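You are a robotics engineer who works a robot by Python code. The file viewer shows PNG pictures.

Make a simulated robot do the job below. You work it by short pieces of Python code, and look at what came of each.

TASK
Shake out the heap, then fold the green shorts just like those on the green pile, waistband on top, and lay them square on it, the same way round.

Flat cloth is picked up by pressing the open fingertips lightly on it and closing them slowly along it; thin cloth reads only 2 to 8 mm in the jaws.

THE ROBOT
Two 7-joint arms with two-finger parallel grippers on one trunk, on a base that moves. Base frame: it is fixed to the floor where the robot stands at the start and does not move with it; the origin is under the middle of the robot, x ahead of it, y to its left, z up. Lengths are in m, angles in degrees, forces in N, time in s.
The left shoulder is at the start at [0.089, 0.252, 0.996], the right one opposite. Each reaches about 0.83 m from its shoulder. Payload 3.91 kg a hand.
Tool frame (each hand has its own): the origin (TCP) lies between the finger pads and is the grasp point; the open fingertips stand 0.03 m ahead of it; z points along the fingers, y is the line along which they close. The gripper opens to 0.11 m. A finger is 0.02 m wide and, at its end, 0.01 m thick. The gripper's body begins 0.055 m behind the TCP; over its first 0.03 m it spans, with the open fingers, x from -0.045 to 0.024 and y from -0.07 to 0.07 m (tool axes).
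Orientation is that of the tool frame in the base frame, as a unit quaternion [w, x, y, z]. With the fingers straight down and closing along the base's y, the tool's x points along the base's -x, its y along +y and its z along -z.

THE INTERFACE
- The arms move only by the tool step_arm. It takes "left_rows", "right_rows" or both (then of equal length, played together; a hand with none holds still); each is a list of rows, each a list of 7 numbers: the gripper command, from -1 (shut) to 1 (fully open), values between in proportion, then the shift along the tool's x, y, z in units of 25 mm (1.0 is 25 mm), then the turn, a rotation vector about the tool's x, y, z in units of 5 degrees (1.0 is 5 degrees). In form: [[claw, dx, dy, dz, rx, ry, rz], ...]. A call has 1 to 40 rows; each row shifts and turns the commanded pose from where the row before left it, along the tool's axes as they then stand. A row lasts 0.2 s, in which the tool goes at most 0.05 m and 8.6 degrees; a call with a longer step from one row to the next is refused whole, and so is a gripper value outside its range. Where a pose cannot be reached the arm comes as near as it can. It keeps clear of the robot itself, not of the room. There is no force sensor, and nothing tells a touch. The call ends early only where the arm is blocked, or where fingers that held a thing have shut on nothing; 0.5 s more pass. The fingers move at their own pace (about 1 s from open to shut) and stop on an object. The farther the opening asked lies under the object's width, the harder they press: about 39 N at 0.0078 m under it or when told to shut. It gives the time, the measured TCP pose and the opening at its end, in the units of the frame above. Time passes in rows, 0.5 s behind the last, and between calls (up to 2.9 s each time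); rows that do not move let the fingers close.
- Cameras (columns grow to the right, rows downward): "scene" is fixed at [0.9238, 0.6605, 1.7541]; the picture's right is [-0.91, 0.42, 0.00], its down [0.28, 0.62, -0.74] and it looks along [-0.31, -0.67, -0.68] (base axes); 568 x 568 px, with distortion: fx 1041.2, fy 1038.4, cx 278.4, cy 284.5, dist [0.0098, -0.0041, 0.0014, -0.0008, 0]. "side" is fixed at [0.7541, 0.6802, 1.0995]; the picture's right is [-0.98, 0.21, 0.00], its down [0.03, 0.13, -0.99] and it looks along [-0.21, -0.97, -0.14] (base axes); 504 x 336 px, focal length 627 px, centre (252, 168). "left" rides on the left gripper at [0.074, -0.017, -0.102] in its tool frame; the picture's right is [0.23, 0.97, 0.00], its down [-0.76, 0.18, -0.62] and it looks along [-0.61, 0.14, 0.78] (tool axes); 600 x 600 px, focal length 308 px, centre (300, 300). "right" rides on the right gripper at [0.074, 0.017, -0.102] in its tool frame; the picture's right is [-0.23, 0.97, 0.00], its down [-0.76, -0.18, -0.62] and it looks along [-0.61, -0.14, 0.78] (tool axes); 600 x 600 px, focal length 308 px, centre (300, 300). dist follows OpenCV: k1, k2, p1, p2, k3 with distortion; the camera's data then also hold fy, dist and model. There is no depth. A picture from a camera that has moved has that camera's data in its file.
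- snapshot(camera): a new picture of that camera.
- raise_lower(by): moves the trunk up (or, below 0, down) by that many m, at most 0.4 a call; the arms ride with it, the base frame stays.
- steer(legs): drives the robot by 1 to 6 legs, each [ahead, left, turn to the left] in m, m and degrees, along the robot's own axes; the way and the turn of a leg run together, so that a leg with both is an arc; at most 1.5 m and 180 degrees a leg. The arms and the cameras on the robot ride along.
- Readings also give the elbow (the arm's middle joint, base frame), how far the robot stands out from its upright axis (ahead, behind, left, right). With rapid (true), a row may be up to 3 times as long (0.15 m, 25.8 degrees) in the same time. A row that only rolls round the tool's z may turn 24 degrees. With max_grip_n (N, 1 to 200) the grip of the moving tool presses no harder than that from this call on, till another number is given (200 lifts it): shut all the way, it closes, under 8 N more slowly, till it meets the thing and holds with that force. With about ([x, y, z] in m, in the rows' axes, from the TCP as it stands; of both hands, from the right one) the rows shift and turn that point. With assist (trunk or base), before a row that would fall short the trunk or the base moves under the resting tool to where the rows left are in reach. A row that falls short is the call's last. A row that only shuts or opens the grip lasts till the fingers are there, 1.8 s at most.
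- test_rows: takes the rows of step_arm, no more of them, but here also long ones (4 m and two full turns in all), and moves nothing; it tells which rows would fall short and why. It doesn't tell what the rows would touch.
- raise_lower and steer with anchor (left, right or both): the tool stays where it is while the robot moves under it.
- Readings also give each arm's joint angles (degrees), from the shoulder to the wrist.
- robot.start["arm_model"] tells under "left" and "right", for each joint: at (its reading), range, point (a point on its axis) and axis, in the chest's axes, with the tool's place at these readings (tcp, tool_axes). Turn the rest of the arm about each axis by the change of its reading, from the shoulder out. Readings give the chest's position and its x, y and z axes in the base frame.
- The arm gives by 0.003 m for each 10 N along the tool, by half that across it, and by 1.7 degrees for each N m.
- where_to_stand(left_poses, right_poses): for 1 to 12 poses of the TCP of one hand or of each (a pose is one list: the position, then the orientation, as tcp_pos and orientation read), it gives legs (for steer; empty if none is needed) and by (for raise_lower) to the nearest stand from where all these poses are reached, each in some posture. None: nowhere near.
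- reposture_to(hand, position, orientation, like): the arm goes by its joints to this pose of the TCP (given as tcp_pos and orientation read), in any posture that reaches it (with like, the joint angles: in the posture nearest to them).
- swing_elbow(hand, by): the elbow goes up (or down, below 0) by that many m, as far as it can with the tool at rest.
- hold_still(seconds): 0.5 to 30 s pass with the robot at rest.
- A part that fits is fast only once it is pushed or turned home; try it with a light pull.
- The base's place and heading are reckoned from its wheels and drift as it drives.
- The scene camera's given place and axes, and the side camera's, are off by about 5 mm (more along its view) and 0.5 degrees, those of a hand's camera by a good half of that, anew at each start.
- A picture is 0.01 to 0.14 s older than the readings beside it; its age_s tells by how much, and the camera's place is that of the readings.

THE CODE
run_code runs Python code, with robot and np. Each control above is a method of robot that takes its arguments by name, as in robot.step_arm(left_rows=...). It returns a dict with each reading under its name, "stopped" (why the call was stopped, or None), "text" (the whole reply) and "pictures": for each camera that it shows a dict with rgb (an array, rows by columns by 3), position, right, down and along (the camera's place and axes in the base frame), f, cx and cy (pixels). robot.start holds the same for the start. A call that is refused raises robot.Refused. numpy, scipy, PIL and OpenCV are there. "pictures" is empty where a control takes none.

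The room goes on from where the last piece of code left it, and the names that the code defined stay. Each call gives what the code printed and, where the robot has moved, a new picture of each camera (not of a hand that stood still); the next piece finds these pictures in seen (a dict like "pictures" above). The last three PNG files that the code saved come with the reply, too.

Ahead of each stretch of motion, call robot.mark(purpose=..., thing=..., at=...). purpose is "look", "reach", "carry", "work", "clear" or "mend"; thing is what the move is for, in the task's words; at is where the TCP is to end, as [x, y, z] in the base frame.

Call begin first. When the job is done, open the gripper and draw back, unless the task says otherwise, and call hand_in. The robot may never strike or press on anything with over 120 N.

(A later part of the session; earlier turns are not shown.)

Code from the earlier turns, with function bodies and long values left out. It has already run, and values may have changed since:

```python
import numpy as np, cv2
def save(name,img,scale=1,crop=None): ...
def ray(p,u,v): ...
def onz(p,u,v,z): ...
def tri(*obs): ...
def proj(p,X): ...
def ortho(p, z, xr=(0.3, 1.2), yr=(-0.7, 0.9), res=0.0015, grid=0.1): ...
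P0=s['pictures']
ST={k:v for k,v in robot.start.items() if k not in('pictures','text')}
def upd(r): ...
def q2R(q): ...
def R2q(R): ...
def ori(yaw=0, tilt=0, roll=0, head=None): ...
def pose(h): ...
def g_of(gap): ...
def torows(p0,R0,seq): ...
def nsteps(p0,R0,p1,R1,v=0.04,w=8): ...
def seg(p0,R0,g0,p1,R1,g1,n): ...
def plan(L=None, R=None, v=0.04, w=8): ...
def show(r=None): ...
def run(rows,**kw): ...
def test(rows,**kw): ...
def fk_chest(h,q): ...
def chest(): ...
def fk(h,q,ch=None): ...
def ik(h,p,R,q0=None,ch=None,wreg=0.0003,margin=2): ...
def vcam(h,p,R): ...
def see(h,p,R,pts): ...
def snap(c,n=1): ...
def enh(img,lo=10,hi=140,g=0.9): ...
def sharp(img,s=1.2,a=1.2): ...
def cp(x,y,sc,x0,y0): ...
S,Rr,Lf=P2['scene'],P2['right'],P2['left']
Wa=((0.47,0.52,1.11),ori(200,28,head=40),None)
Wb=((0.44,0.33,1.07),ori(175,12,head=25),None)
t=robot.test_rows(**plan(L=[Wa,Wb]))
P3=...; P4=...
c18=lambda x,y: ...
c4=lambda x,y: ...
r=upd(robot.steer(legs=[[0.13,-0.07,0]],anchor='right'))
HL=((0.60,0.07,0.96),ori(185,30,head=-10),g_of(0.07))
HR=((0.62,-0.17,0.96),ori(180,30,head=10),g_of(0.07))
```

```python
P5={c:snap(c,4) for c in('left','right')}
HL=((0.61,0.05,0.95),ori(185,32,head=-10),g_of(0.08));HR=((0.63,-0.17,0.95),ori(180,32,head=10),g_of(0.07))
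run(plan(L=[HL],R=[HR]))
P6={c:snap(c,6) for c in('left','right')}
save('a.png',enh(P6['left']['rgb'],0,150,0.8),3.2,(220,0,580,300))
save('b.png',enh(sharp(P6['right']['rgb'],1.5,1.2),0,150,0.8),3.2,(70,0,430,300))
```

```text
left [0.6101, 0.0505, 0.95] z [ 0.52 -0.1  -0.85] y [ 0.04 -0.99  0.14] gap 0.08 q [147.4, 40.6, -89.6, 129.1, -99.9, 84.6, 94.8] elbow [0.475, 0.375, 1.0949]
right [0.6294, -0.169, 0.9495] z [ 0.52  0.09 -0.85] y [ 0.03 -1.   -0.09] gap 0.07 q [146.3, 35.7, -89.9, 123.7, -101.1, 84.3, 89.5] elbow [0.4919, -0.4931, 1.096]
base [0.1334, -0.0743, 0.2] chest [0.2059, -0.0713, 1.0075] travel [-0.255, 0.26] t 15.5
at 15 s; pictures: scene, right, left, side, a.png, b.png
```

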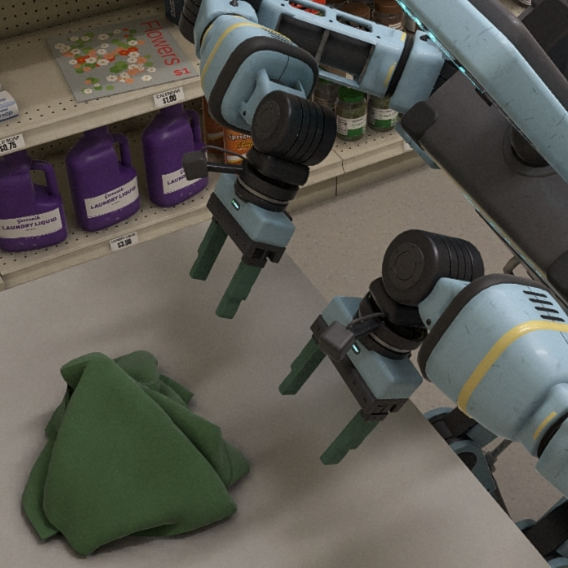

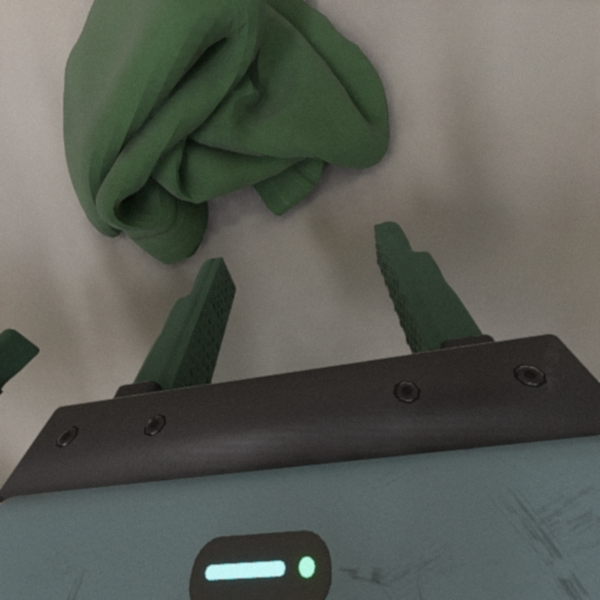

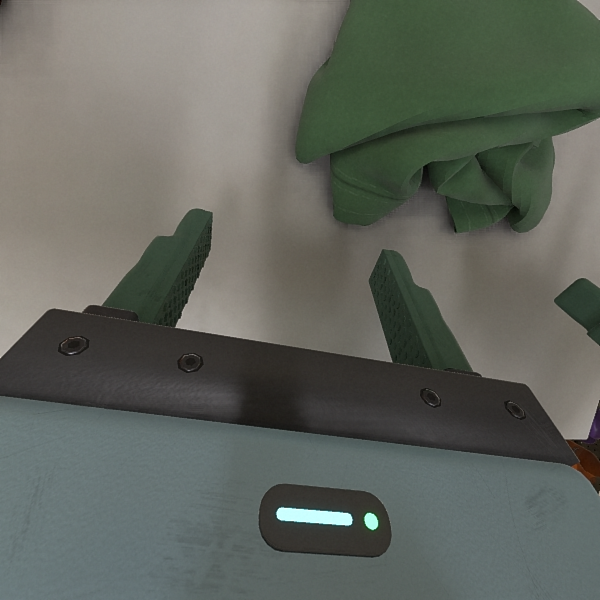

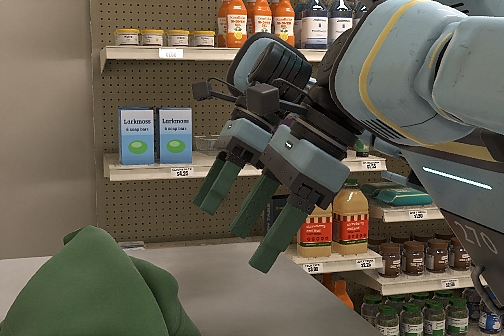

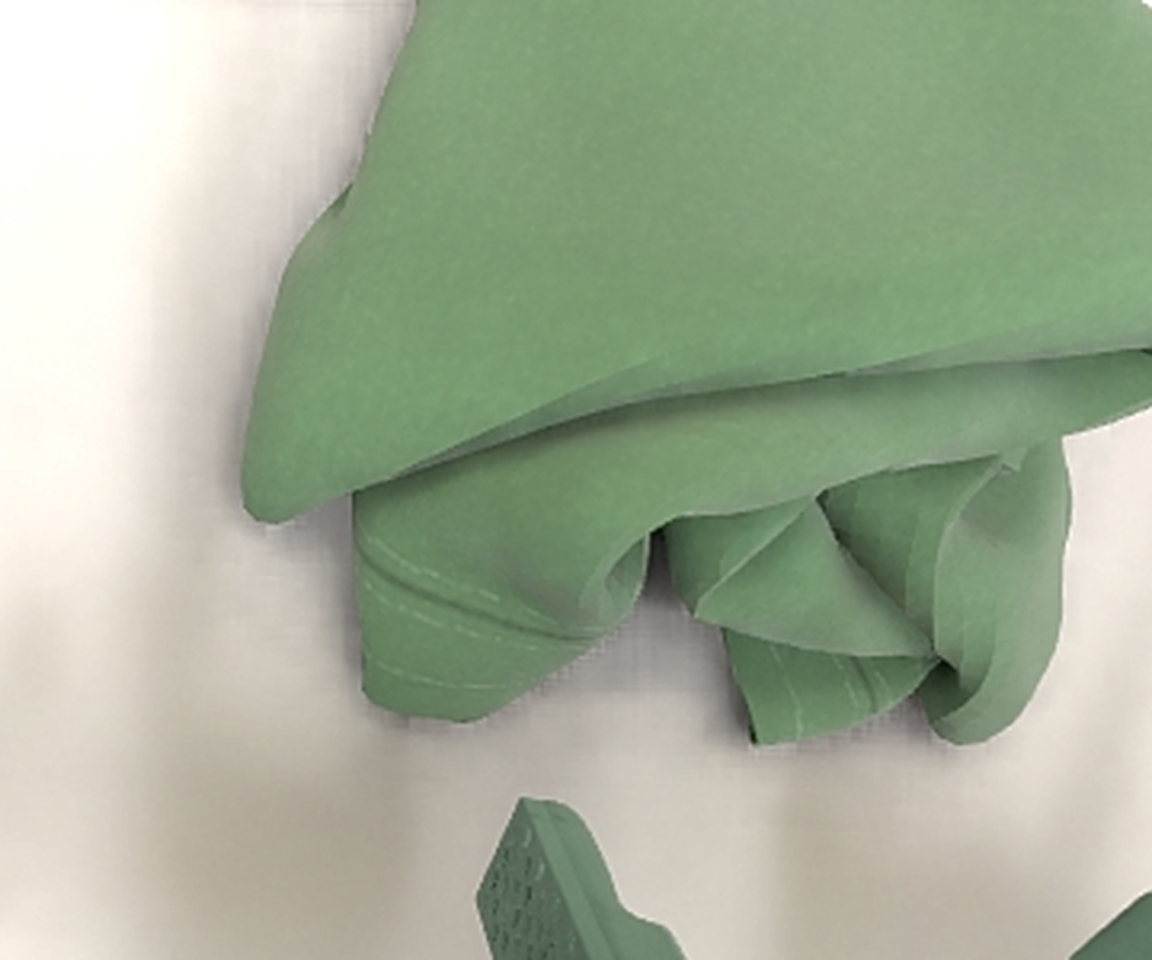

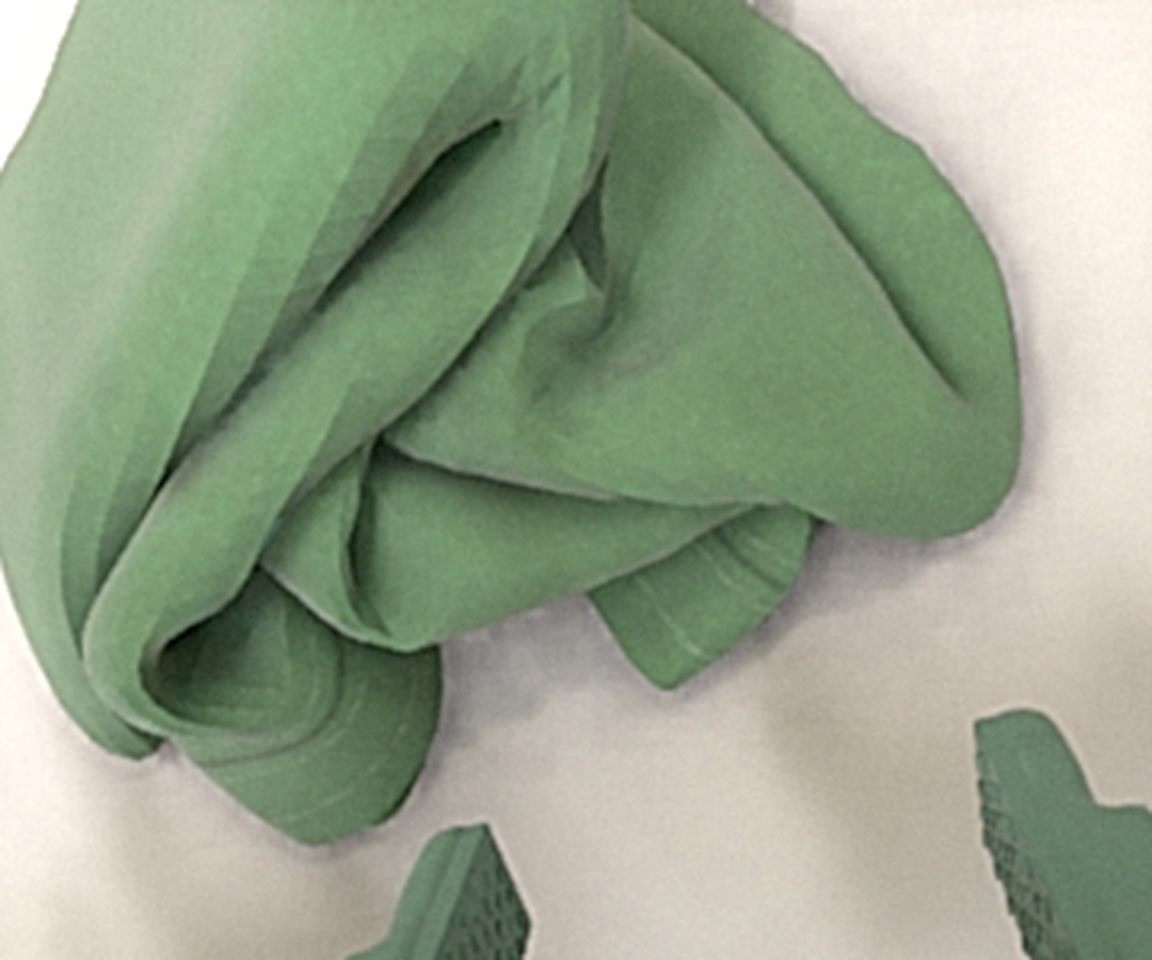

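```python
P6={c:snap(c,12) for c in('left','right')}
save('a.png',enh(sharp(P6['left']['rgb'],1.0,0.8),15,125,0.9),5.5,(315,130,545,250))
save('b.png',enh(sharp(P6['right']['rgb'],1.5,1.8),15,125,0.9),5,(90,130,345,280))
l=lambda x,y:(P6['left'],*cp(x,y,3.2,220,0));rr=lambda x,y:(P6['right'],*cp(x,y,3.2,70,0))
print('B',tri(l(754,744),rr(668,689)),tri(rr(668,689),(Rr,*cp(835,538,7,215,165))))
print('B seam',tri(l(878,712),rr(795,590)))
print('B top edge',tri(l(722,630),rr(585,595)))
print('lobe tip',tri(l(697,612),rr(410,650)))
print('A',tri(l(465,722),rr(318,845)))
print('A2',tri(l(365,695),rr(230,790)))
print('tip',tri(l(270,523),rr(140,758)))
print('right lobe',tri(l(965,743),rr(930,538)))
```

```text
B (array([ 0.6852, -0.1288,  0.8115]), [0.0021, 0.0021]) (array([ 0.6849, -0.1256,  0.7988]), [0.0003, 0.0003])
B seam (array([ 0.7035, -0.1666,  0.8147]), [0.0037, 0.0037])
B top edge (array([ 0.7148, -0.1094,  0.8077]), [0.0021, 0.0021])
lobe tip (array([ 0.7025, -0.0741,  0.8437]), [0.0028, 0.0028])
A (array([ 0.662 , -0.0267,  0.8283]), [0.0031, 0.0031])
A2 (array([ 0.6724, -0.0002,  0.8224]), [0.0068, 0.0068])
tip (array([0.6973, 0.0338, 0.8173]), [0.0026, 0.0026])
right lobe (array([ 0.7054, -0.2014,  0.8166]), [0.0013, 0.0013])
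at 15 s; pictures: a.png, b.png
```

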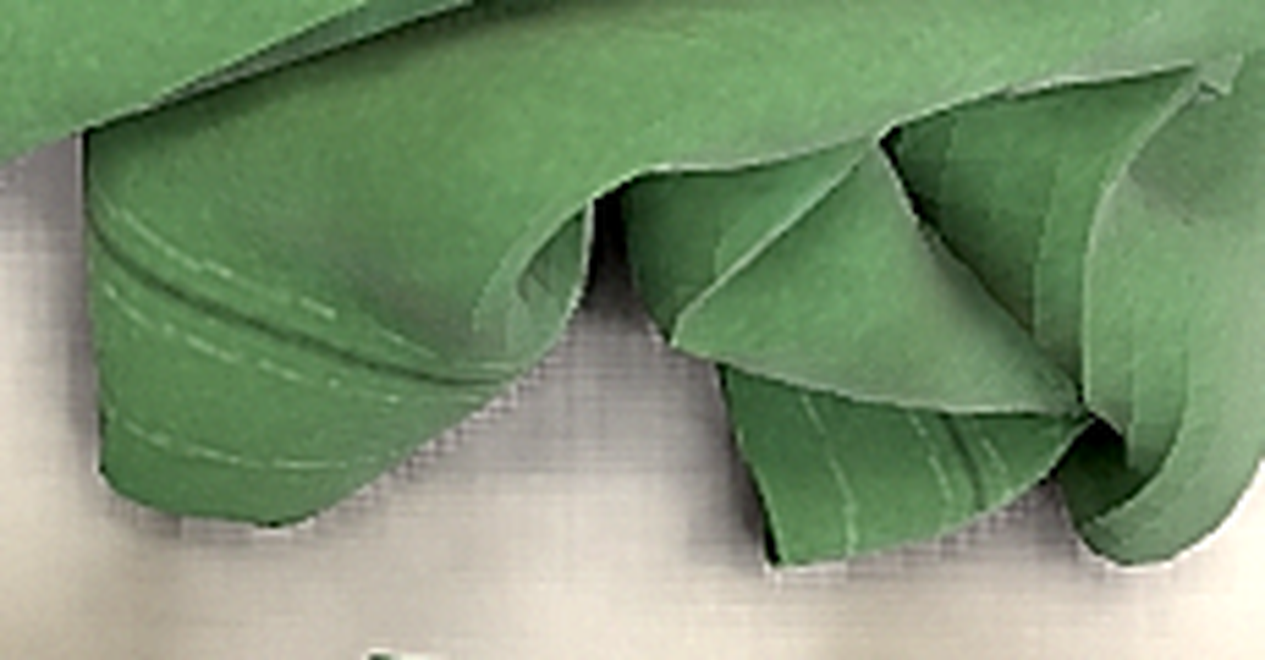

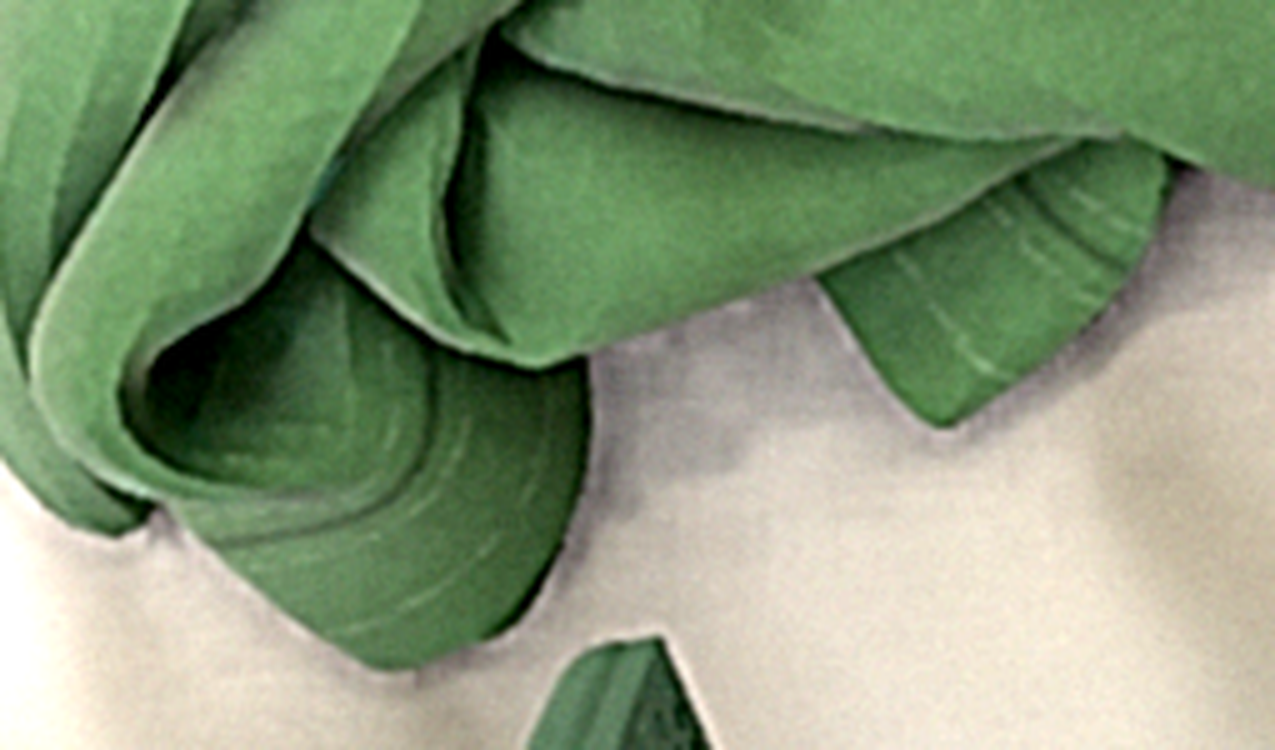

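```python
ZT=0.804
def tcp_for(tip,R): return np.array(tip,float)-0.03*R.apply([0,0,1])
RA=ori(175,25,head=-5);pA=tcp_for((0.692,-0.021,0.816),RA);print(pA)
HR=((0.635,-0.19,0.94),ori(200,35,head=20),None)
rows=plan(L=[(pA-0.06*RA.apply([0,0,1]),RA,g_of(0.092)),(pA,RA,None,3)],R=[HR,(None,None,None)])
t=robot.test_rows(**rows);print(t['text'])
if 'every row' in t['text']:
    robot.mark(purpose='reach',thing='green shorts (left end of waistband)',at=pA.tolist())
    run(rows)
```

```text
[ 0.6794 -0.0199  0.8432]
every row is in reach
left [0.6801, -0.0197, 0.8432] z [ 0.42 -0.03 -0.91] y [-0.08 -1.   -0.  ] gap 0.092 q [136.3, 23.6, -98.4, 107.8, -107.0, 79.0, 82.4] elbow [0.535, 0.286, 1.0479]
right [0.6352, -0.1901, 0.9405] z [ 0.54  0.19 -0.82] y [ 0.34 -0.94  0.  ] gap 0.07 q [143.8, 43.1, -90.0, 126.9, -104.2, 77.3, 67.3] elbow [0.473, -0.5288, 1.0771]
base [0.1334, -0.0743, 0.2] chest [0.206, -0.0713, 1.0078] travel [-0.255, 0.26] t 17.0
at 17 s; pictures: scene, right, left, side
```

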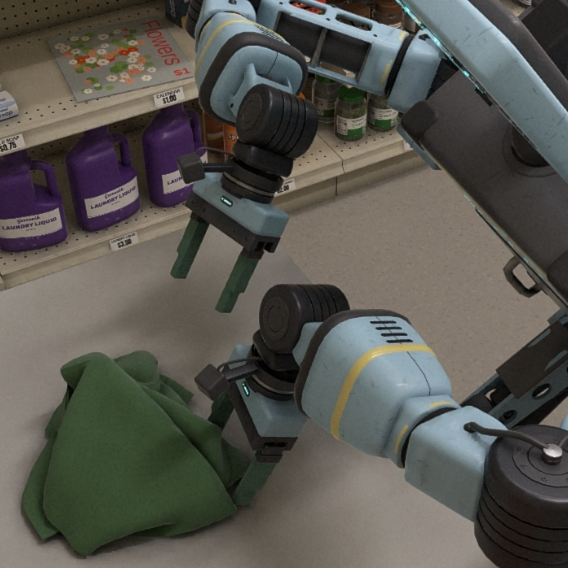

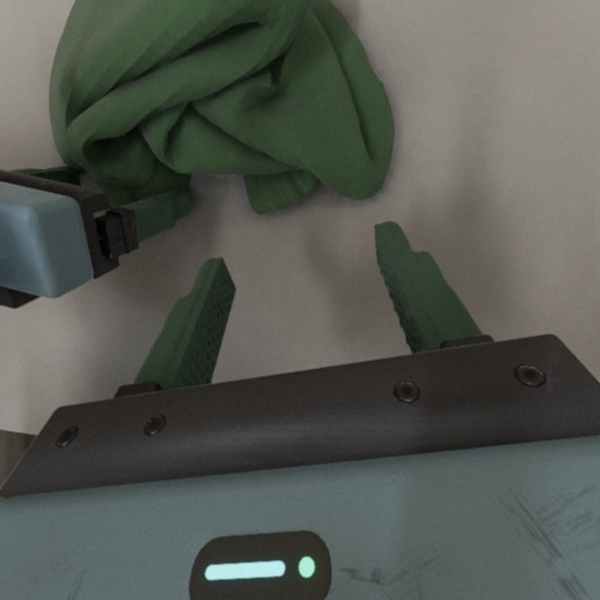

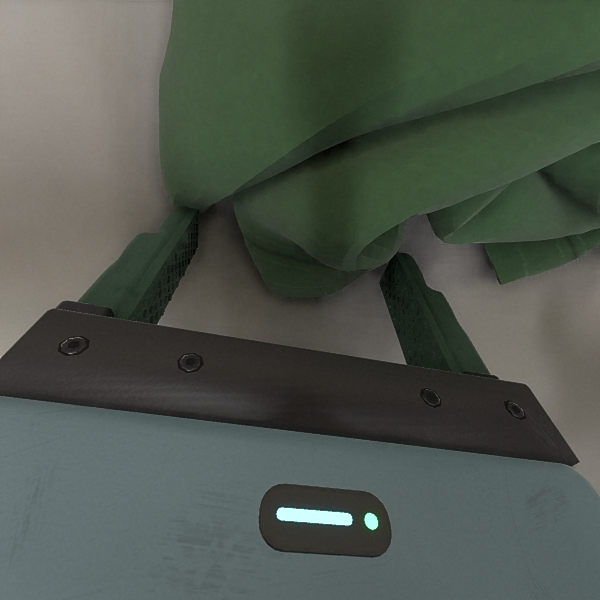

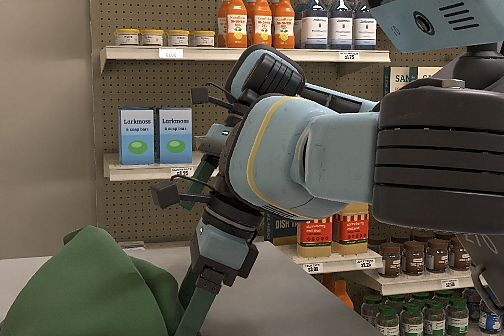

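```python
P7={c:snap(c,6) for c in('left','right')}
save('a.png',enh(P7['left']['rgb'],5,110,0.8),2.8,(150,130,600,330))
print('B',tri((P7['left'],499,283),(P6['left'],*cp(754,744,3.2,220,0))),tri((P7['left'],499,283),(P7['right'],258,213)))
```

```text
B (array([ 0.688 , -0.1319,  0.8099]), [0.0013, 0.0013]) (array([ 0.6857, -0.131 ,  0.8121]), [0.0025, 0.0025])
at 17 s; pictures: a.png
```

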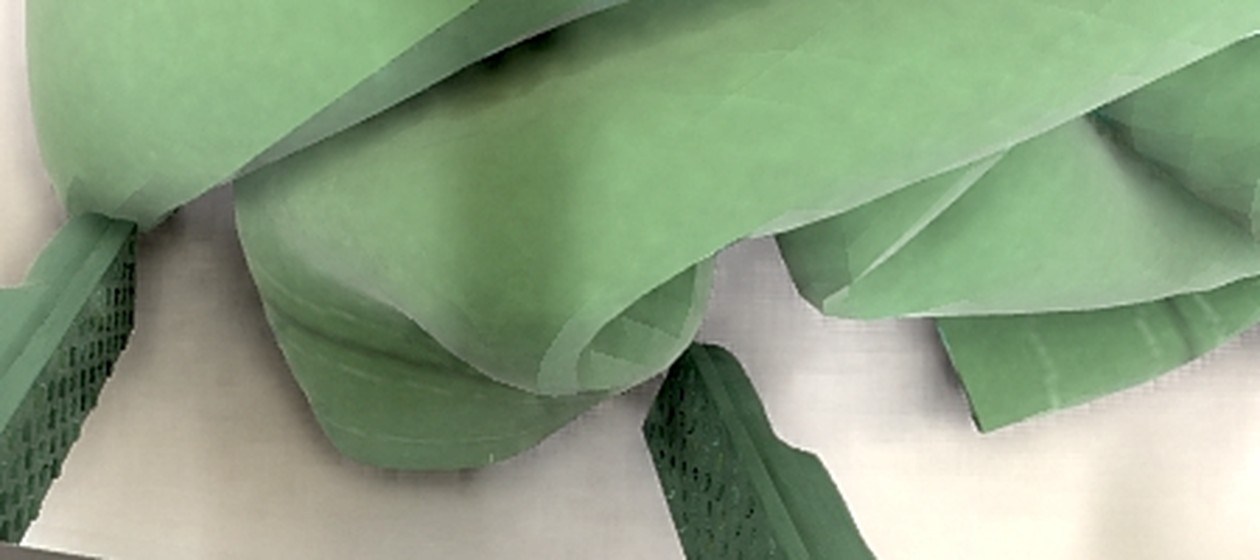

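```python
robot.mark(purpose='work',thing='green shorts (pick up waistband)',at=[0.64,0.05,0.93])
p1=pA+np.array([-0.007,-0.002,0])
rows=plan(L=[(p1,None,g_of(0.085),1),(None,None,-1,6),(None,None,-1,1)])
run(rows)
if ST['left_finger_gap']>0.001:
    run(plan(L=[((0.65,0.04,0.92),ori(178,28,head=-5),None)],v=0.03))
```

```text
left [0.6722, -0.0219, 0.8446] z [ 0.42 -0.03 -0.91] y [-0.08 -1.   -0.  ] gap 0.0076 q [137.6, 23.3, -99.2, 109.3, -106.4, 78.8, 84.1] elbow [0.5339, 0.2848, 1.0539]
right [0.6351, -0.1901, 0.9404] z [ 0.54  0.19 -0.82] y [ 0.34 -0.94  0.  ] gap 0.07 q [144.0, 43.1, -89.9, 126.9, -104.0, 77.4, 67.3] elbow [0.473, -0.5289, 1.0759]
base [0.1334, -0.0743, 0.2] chest [0.2061, -0.0714, 1.0067] travel [-0.255, 0.26] t 24.9
left [0.6494, 0.0405, 0.9188] z [ 0.47 -0.04 -0.88] y [-0.04 -1.    0.02] gap 0.0072 q [144.3, 35.7, -93.5, 119.7, -101.2, 83.6, 83.1] elbow [0.4959, 0.35, 1.0841]
right [0.6354, -0.1903, 0.9402] z [ 0.54  0.19 -0.82] y [ 0.34 -0.94  0.  ] gap 0.07 q [144.0, 43.1, -89.9, 126.9, -104.0, 77.4, 67.3] elbow [0.473, -0.5289, 1.0759]
base [0.1334, -0.0743, 0.2] chest [0.2064, -0.0715, 1.0067] travel [-0.255, 0.26] t 26.3
at 26 s; pictures: scene, left, side
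```

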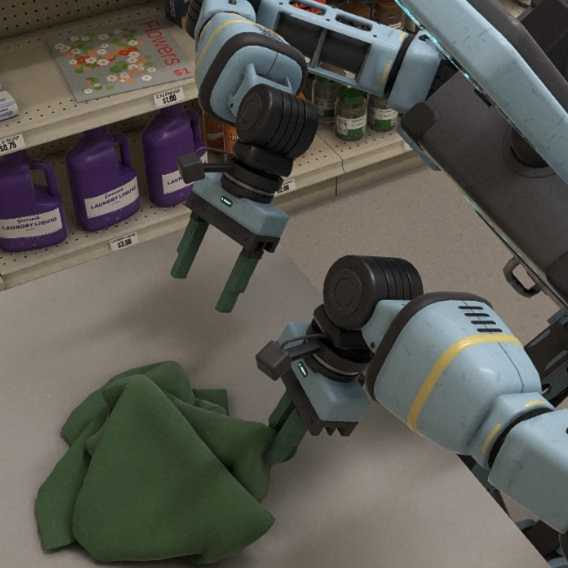

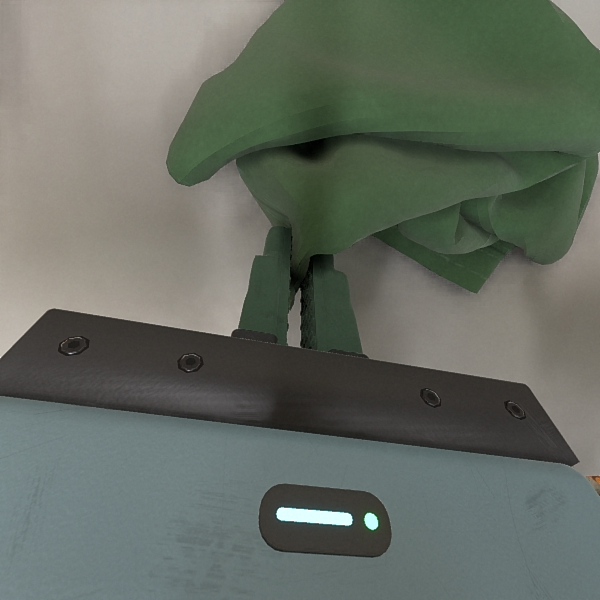

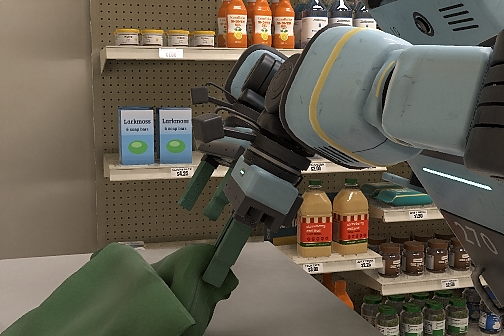

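```python
P8={c:snap(c,6) for c in('left','right')}
save('a.png',enh(P8['left']['rgb'],5,130,0.8),4,(330,140,600,330))
save('b.png',enh(sharp(P8['right']['rgb'],1.5,1.5),5,130,0.8),3,(0,20,420,330))
```

```text
at 28 s; pictures: a.png, b.png
```

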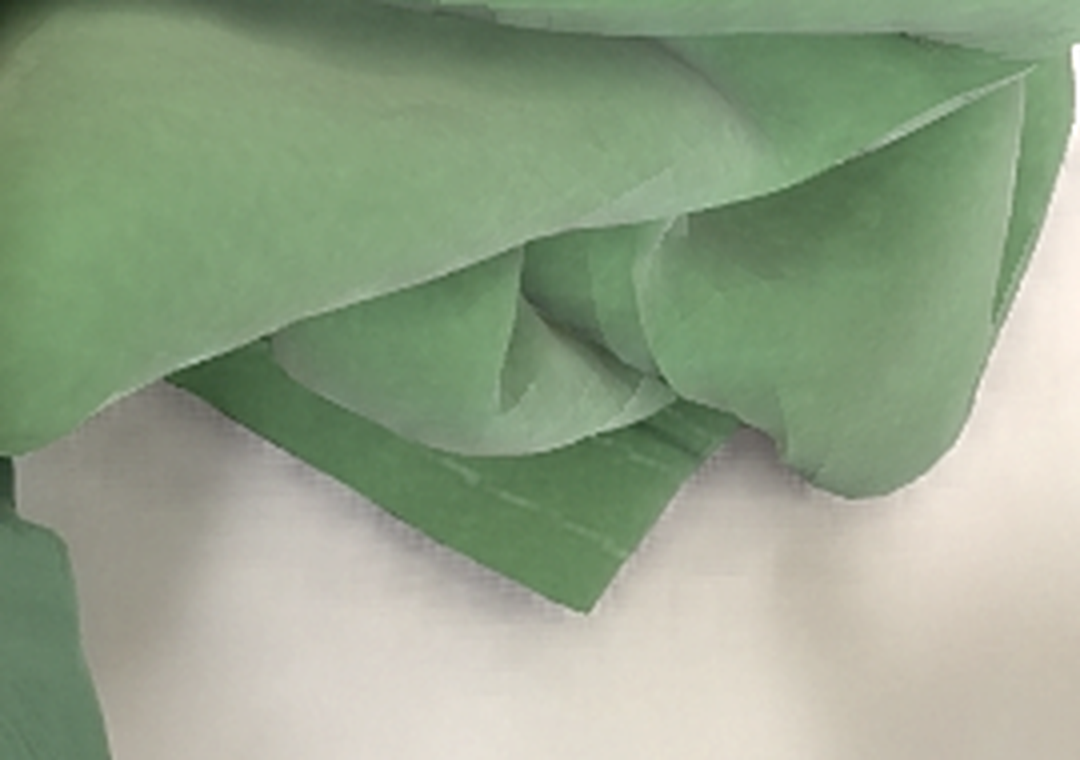

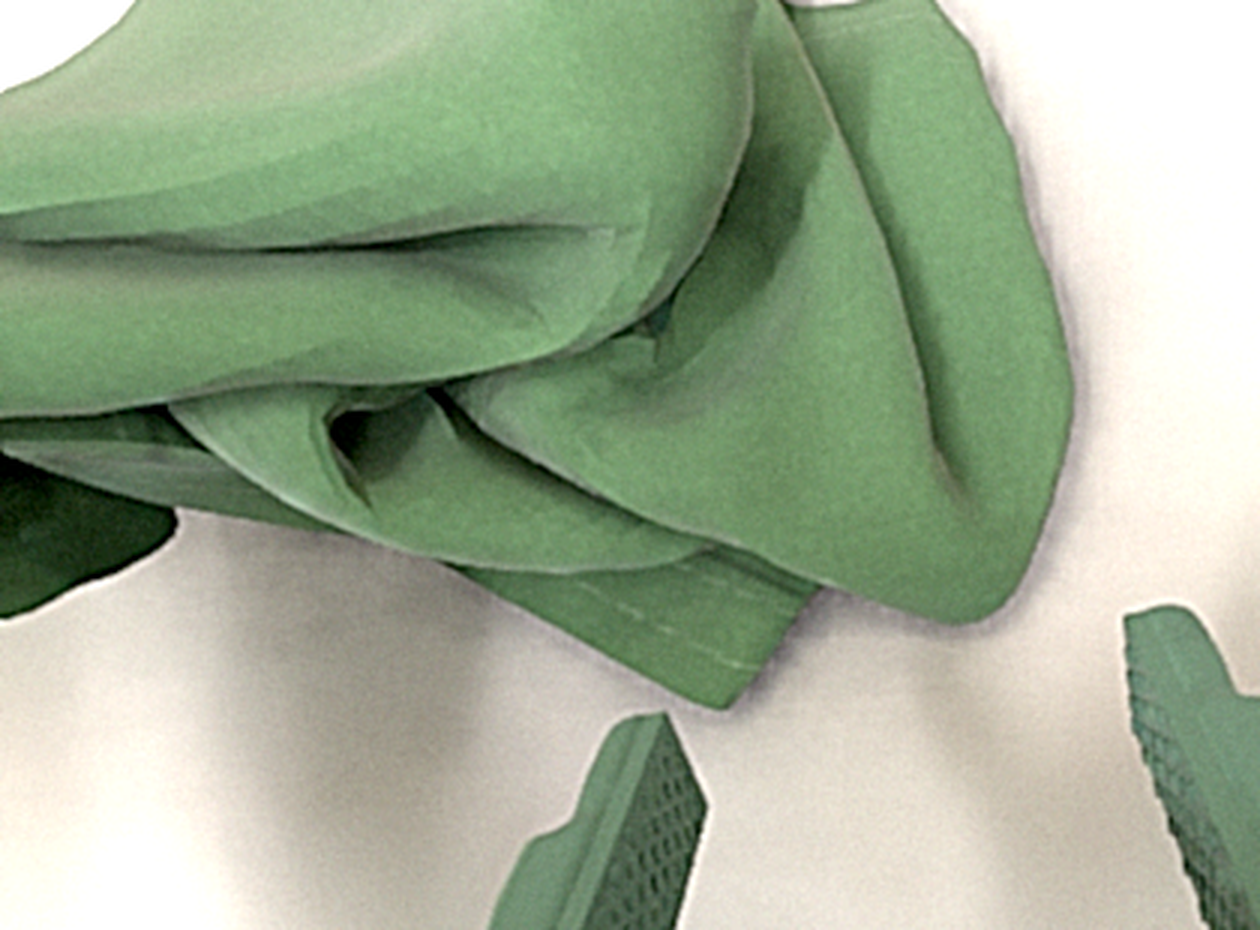

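```python
l=lambda x,y:(P8['left'],*cp(x,y,4,330,140));rr=lambda x,y:(P8['right'],*cp(x,y,3,0,20))
print('B',tri(l(590,613),rr(728,710)),onz(*rr(728,710),0.808),onz(*l(590,613),0.808))
print('B seam',tri(l(718,452),rr(808,602)))
print('lobe',tri(l(490,455),rr(470,565)))
save('a.png',enh(ortho(P8['right'],0.808,(0.6,0.8),(-0.22,0.06),0.0003,0.02),5,150,0.8))
save('b.png',enh(ortho(P8['left'],0.808,(0.6,0.8),(-0.22,0.06),0.0003,0.02),5,150,0.8))
```

```text
B (array([ 0.6485, -0.1226,  0.8136]), [0.0024, 0.0024]) [ 0.6462 -0.1206  0.808 ] [ 0.6505 -0.1272  0.808 ]
B seam (array([ 0.6827, -0.1408,  0.8137]), [0.0042, 0.0042])
lobe (array([ 0.6736, -0.0665,  0.8523]), [0.0031, 0.0031])
at 28 s; pictures: a.png, b.png
```

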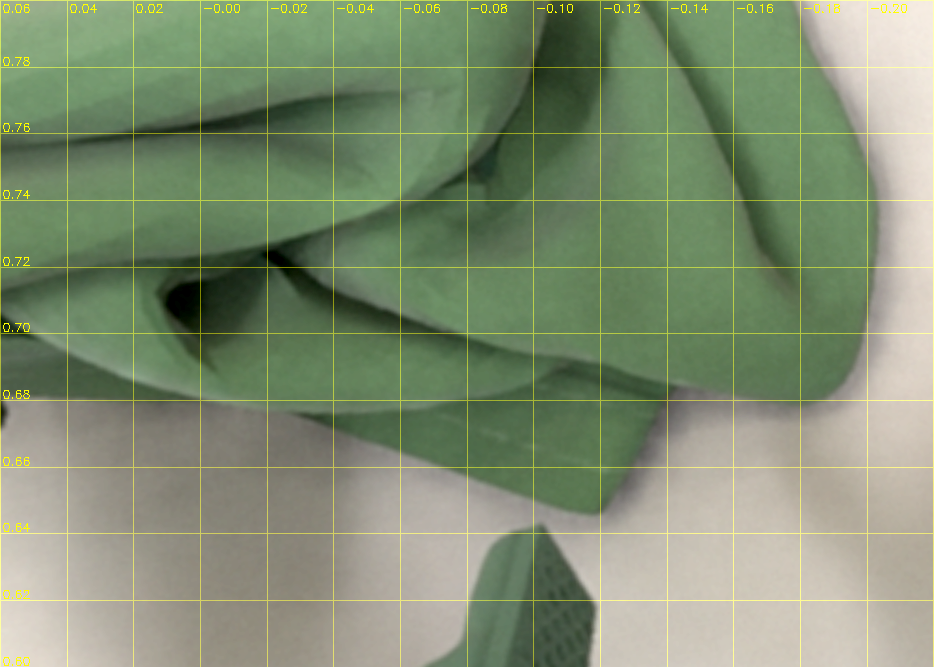

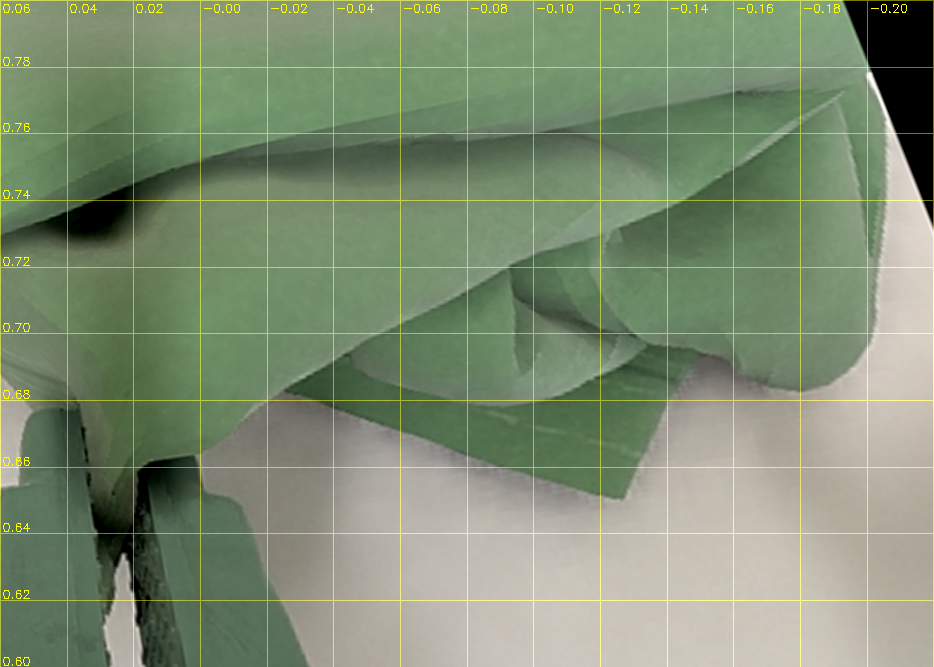

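```python
def tip(h):
    p,R=pose(h);return p+0.03*R.apply([0,0,1])
RL=ori(178,36,head=-45);pL=tcp_for(tip('left'),RL)
RB=ori(160,24,head=-20);pB=tcp_for((0.673,-0.110,0.807),RB);print(pB)
rows=plan(L=[(pL,RL,None),(None,None,None),(None,None,None)],R=[(pB-0.07*RB.apply([0,0,1]),RB,g_of(0.056)),(pB-0.012*RB.apply([0,0,1]),RB,None,2),(pB,RB,None,2)])
t=robot.test_rows(**rows);print(t['text'])
if 'every row' in t['text']:
    robot.mark(purpose='reach',thing='green shorts (right corner of waistband)',at=pB.tolist())
    run(rows);print(tip('right'))
```

```text
[ 0.6615 -0.1058  0.8344]
every row is in reach
left [0.6516, 0.0508, 0.9168] z [ 0.41 -0.42 -0.81] y [-0.13 -0.91  0.4 ] gap 0.0072 q [135.5, 49.5, -87.6, 122.2, -97.3, 63.4, 74.6] elbow [0.4571, 0.414, 1.039]
right [0.6613, -0.1054, 0.8349] z [ 0.38 -0.14 -0.91] y [-0.34 -0.94 -0.  ] gap 0.0552 q [136.1, 15.2, -99.3, 104.2, -104.8, 88.9, 109.5] elbow [0.5461, -0.3821, 1.0511]
base [0.1334, -0.0743, 0.2] chest [0.2056, -0.0713, 1.009] travel [-0.255, 0.26] t 30.0
[ 0.6728 -0.1095  0.8075]
at 30 s; pictures: scene, right, left, side
```

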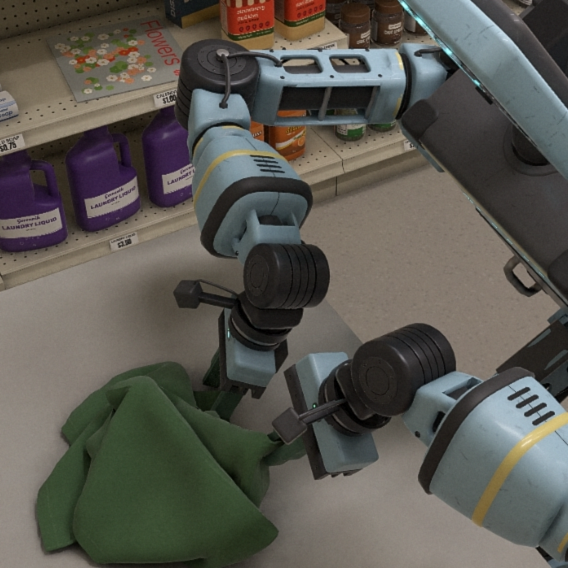

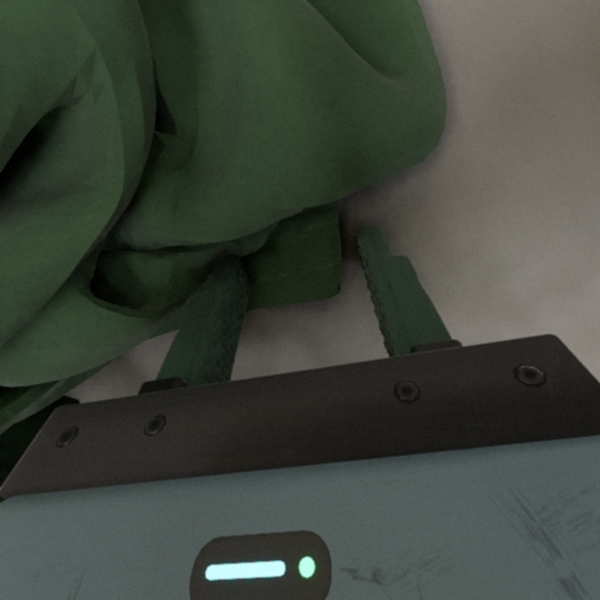

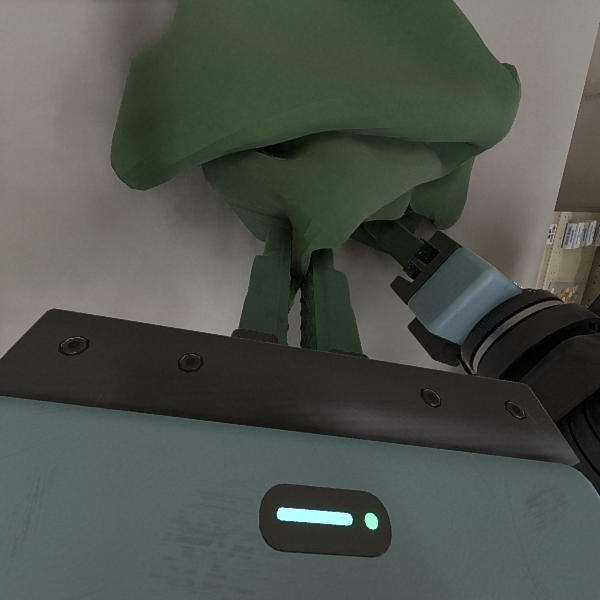

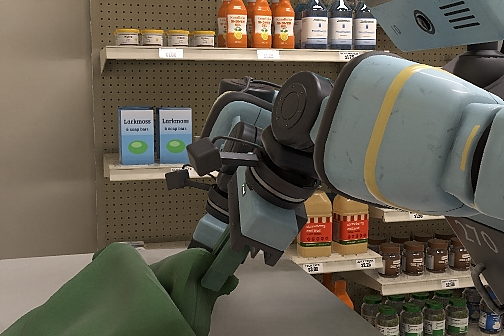

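```python
P9={c:snap(c,10) for c in('right','left')}
save('a.png',enh(sharp(P9['right']['rgb'],1.5,1.2),3,85,0.8),3.2,(70,150,450,400))
save('b.png',enh(P9['left']['rgb'],3,100,0.8),7,(320,160,490,290))
print(onz(P9['right'],339,293,0.808),onz(P9['right'],339,203,0.808))
```

```text
[ 0.6454 -0.1152  0.808 ] [ 0.6821 -0.1365  0.808 ]
at 30 s; pictures: a.png, b.png
```

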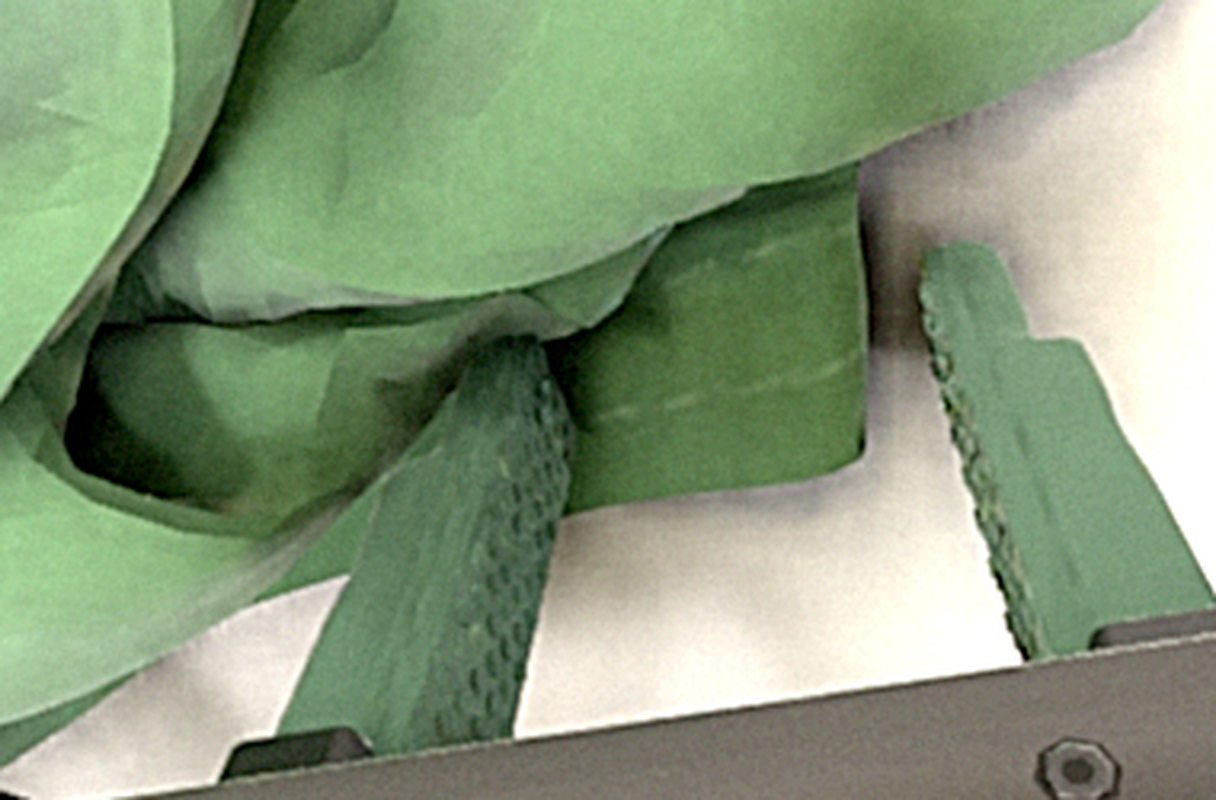

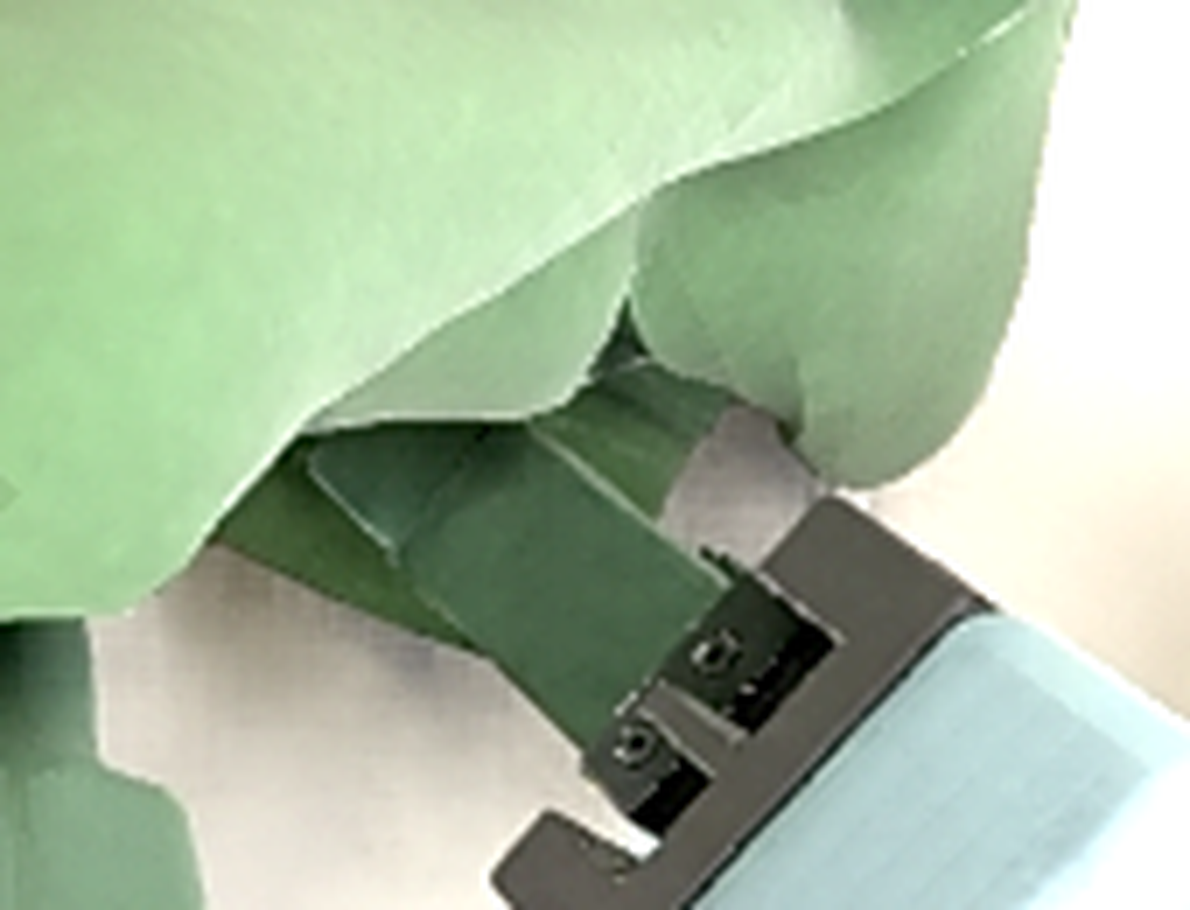

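```python
robot.mark(purpose='work',thing='green shorts (pick up waistband corner)',at=[0.64,-0.13,0.90])
p1=pB+np.array([0,0,-0.002])
run(plan(R=[(p1,RB,None,1),(None,None,-1,7),(None,None,-1,1)]));print(tip('right'))
```

```text
left [0.6515, 0.0509, 0.917] z [ 0.41 -0.42 -0.81] y [-0.13 -0.91  0.4 ] gap 0.0072 q [135.6, 49.6, -87.6, 122.2, -97.3, 63.4, 74.6] elbow [0.4571, 0.414, 1.039]
right [0.6614, -0.1055, 0.8333] z [ 0.38 -0.14 -0.91] y [-0.34 -0.94 -0.  ] gap 0.0032 q [135.9, 15.2, -99.3, 104.2, -104.9, 88.9, 109.7] elbow [0.5471, -0.382, 1.05]
base [0.1334, -0.0743, 0.2] chest [0.2054, -0.0713, 1.009] travel [-0.255, 0.26] t 38.1
[ 0.6728 -0.1096  0.8059]
at 38 s; pictures: scene, right, side
```

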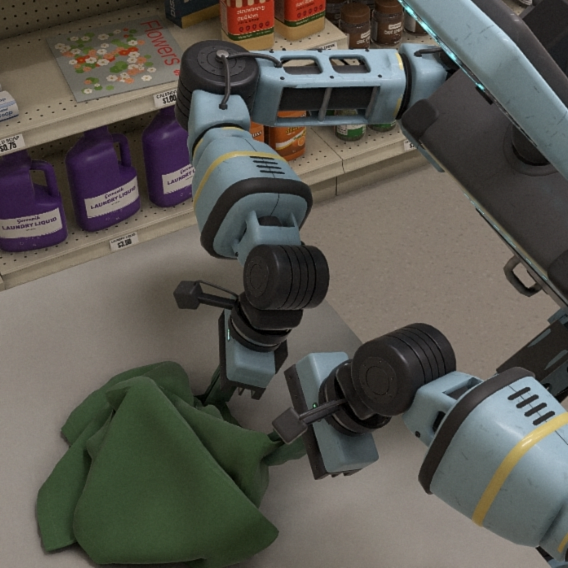

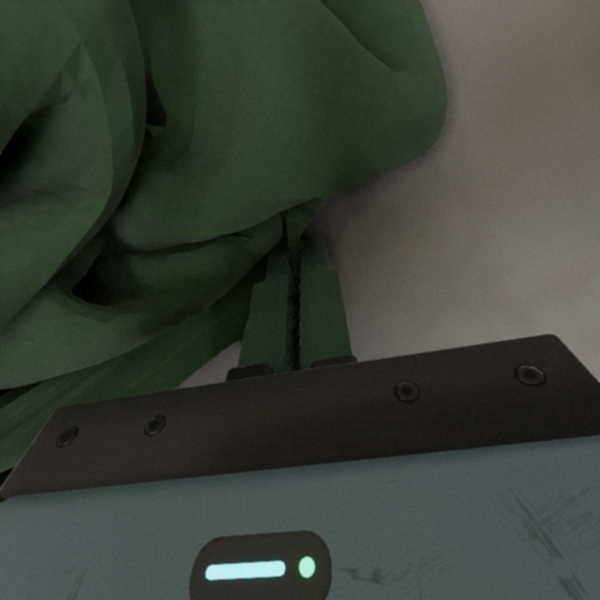

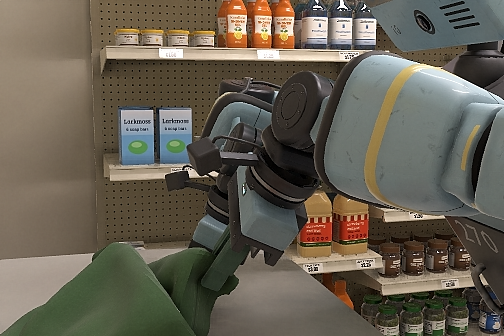

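```python
def W(tipp,R,g=None,n=None):
    w=(tcp_for(tipp,R),R,g);return w if n is None else w+(n,)
L=[W((0.665,0.03,1.0),ori(178,42,head=-30)),W((0.72,0.0,1.2),ori(175,58,head=-18)),W((0.76,0.0,1.38),ori(172,72,head=-14))]
R=[W((0.665,-0.135,0.98),ori(180,38,head=15)),W((0.72,-0.168,1.2),ori(185,58,head=18)),W((0.76,-0.168,1.38),ori(188,72,head=14))]
print(robot.test_rows(**plan(L=L,R=R))['text'])
for h,X in(('left',L),('right',R)):
    q=None
    for w in X: q,e,a=ik(h,w[0],w[1],q);print(h,q,e,a)
```

```text
every row is in reach
left [147.8  44.9 -83.2 121.6 -97.1  73.   80. ] 0.0 0.0
left [163.3  30.4 -80.   97.1 -99.9  78.2  67.6] 0.0 0.0
left [ 168.    15.1  -67.8   63.2 -111.3   79.5   43.5] 0.0 0.0
right [ 148.2   31.9  -85.4  118.1 -101.8   83.9   88.4] 0.0 0.0
right [ 160.4   33.7  -76.2   98.6 -100.8   80.3   65. ] 0.0 0.0
right [ 167.9   18.6  -68.1   65.3 -109.9   79.4   42.2] 0.0 0.0
at 38 s; pictures: scene, side
```

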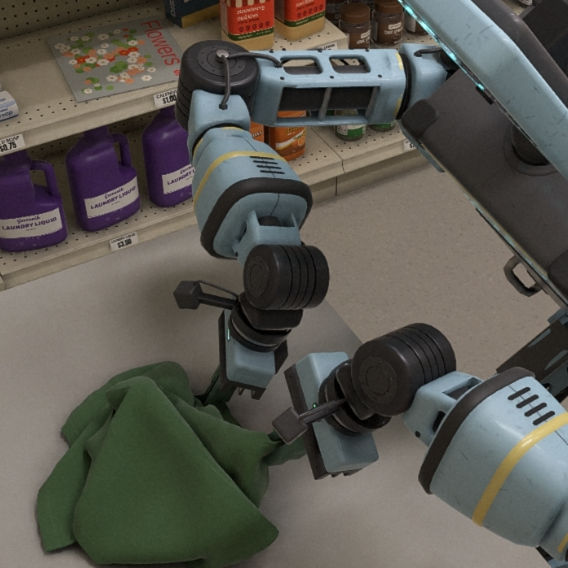

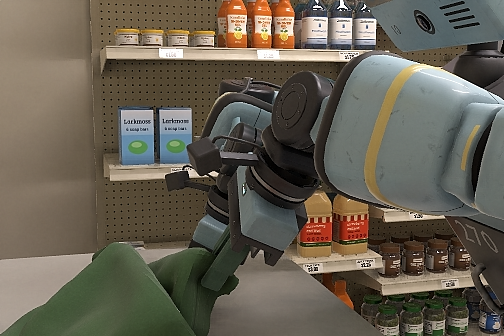

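```python
robot.mark(purpose='work',thing='green shorts (lift the heap to shake it out)',at=[0.73,-0.08,1.39])
run(plan(L=L[:2],R=R[:2]))
P10={c:snap(c,1) for c in('scene','side','left','right')}
if min(ST['left_finger_gap'],ST['right_finger_gap'])>0.001:
    run(plan(L=L[2:],R=R[2:]))
save('a.png',np.hstack([P10['left']['rgb'],P10['right']['rgb']]));save('b.png',P10['scene']['rgb'])
```

```text
left [0.6961, 0.0089, 1.216] z [ 0.81 -0.26 -0.53] y [-0.18 -0.96  0.19] gap 0.0072 q [156.0, 28.5, -69.4, 96.6, -105.5, 86.0, 66.0] elbow [0.482, 0.3139, 1.157]
right [0.6967, -0.1762, 1.2149] z [ 0.81  0.26 -0.53] y [ 0.19 -0.96 -0.19] gap 0.0032 q [153.6, 31.6, -66.4, 98.4, -105.8, 87.0, 63.0] elbow [0.4811, -0.4741, 1.1441]
base [0.1334, -0.0743, 0.2] chest [0.2064, -0.0714, 1.0065] travel [-0.255, 0.26] t 40.9
left [0.7321, 0.0077, 1.3892] z [ 0.92 -0.23 -0.31] y [-0.21 -0.97  0.1 ] gap 0.0072 q [162.1, 11.8, -54.2, 62.9, -122.1, 86.1, 39.6] elbow [0.479, 0.225, 1.204]
right [0.7323, -0.1748, 1.3894] z [ 0.92  0.23 -0.31] y [ 0.21 -0.97 -0.1 ] gap 0.0032 q [162.3, 15.3, -55.4, 64.8, -120.1, 85.8, 39.1] elbow [0.476, -0.387, 1.2019]
base [0.1334, -0.0743, 0.2] chest [0.2063, -0.0713, 1.0064] travel [-0.255, 0.26] t 42.8
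at 43 s; pictures: scene, right, left, side, a.png, b.png
```

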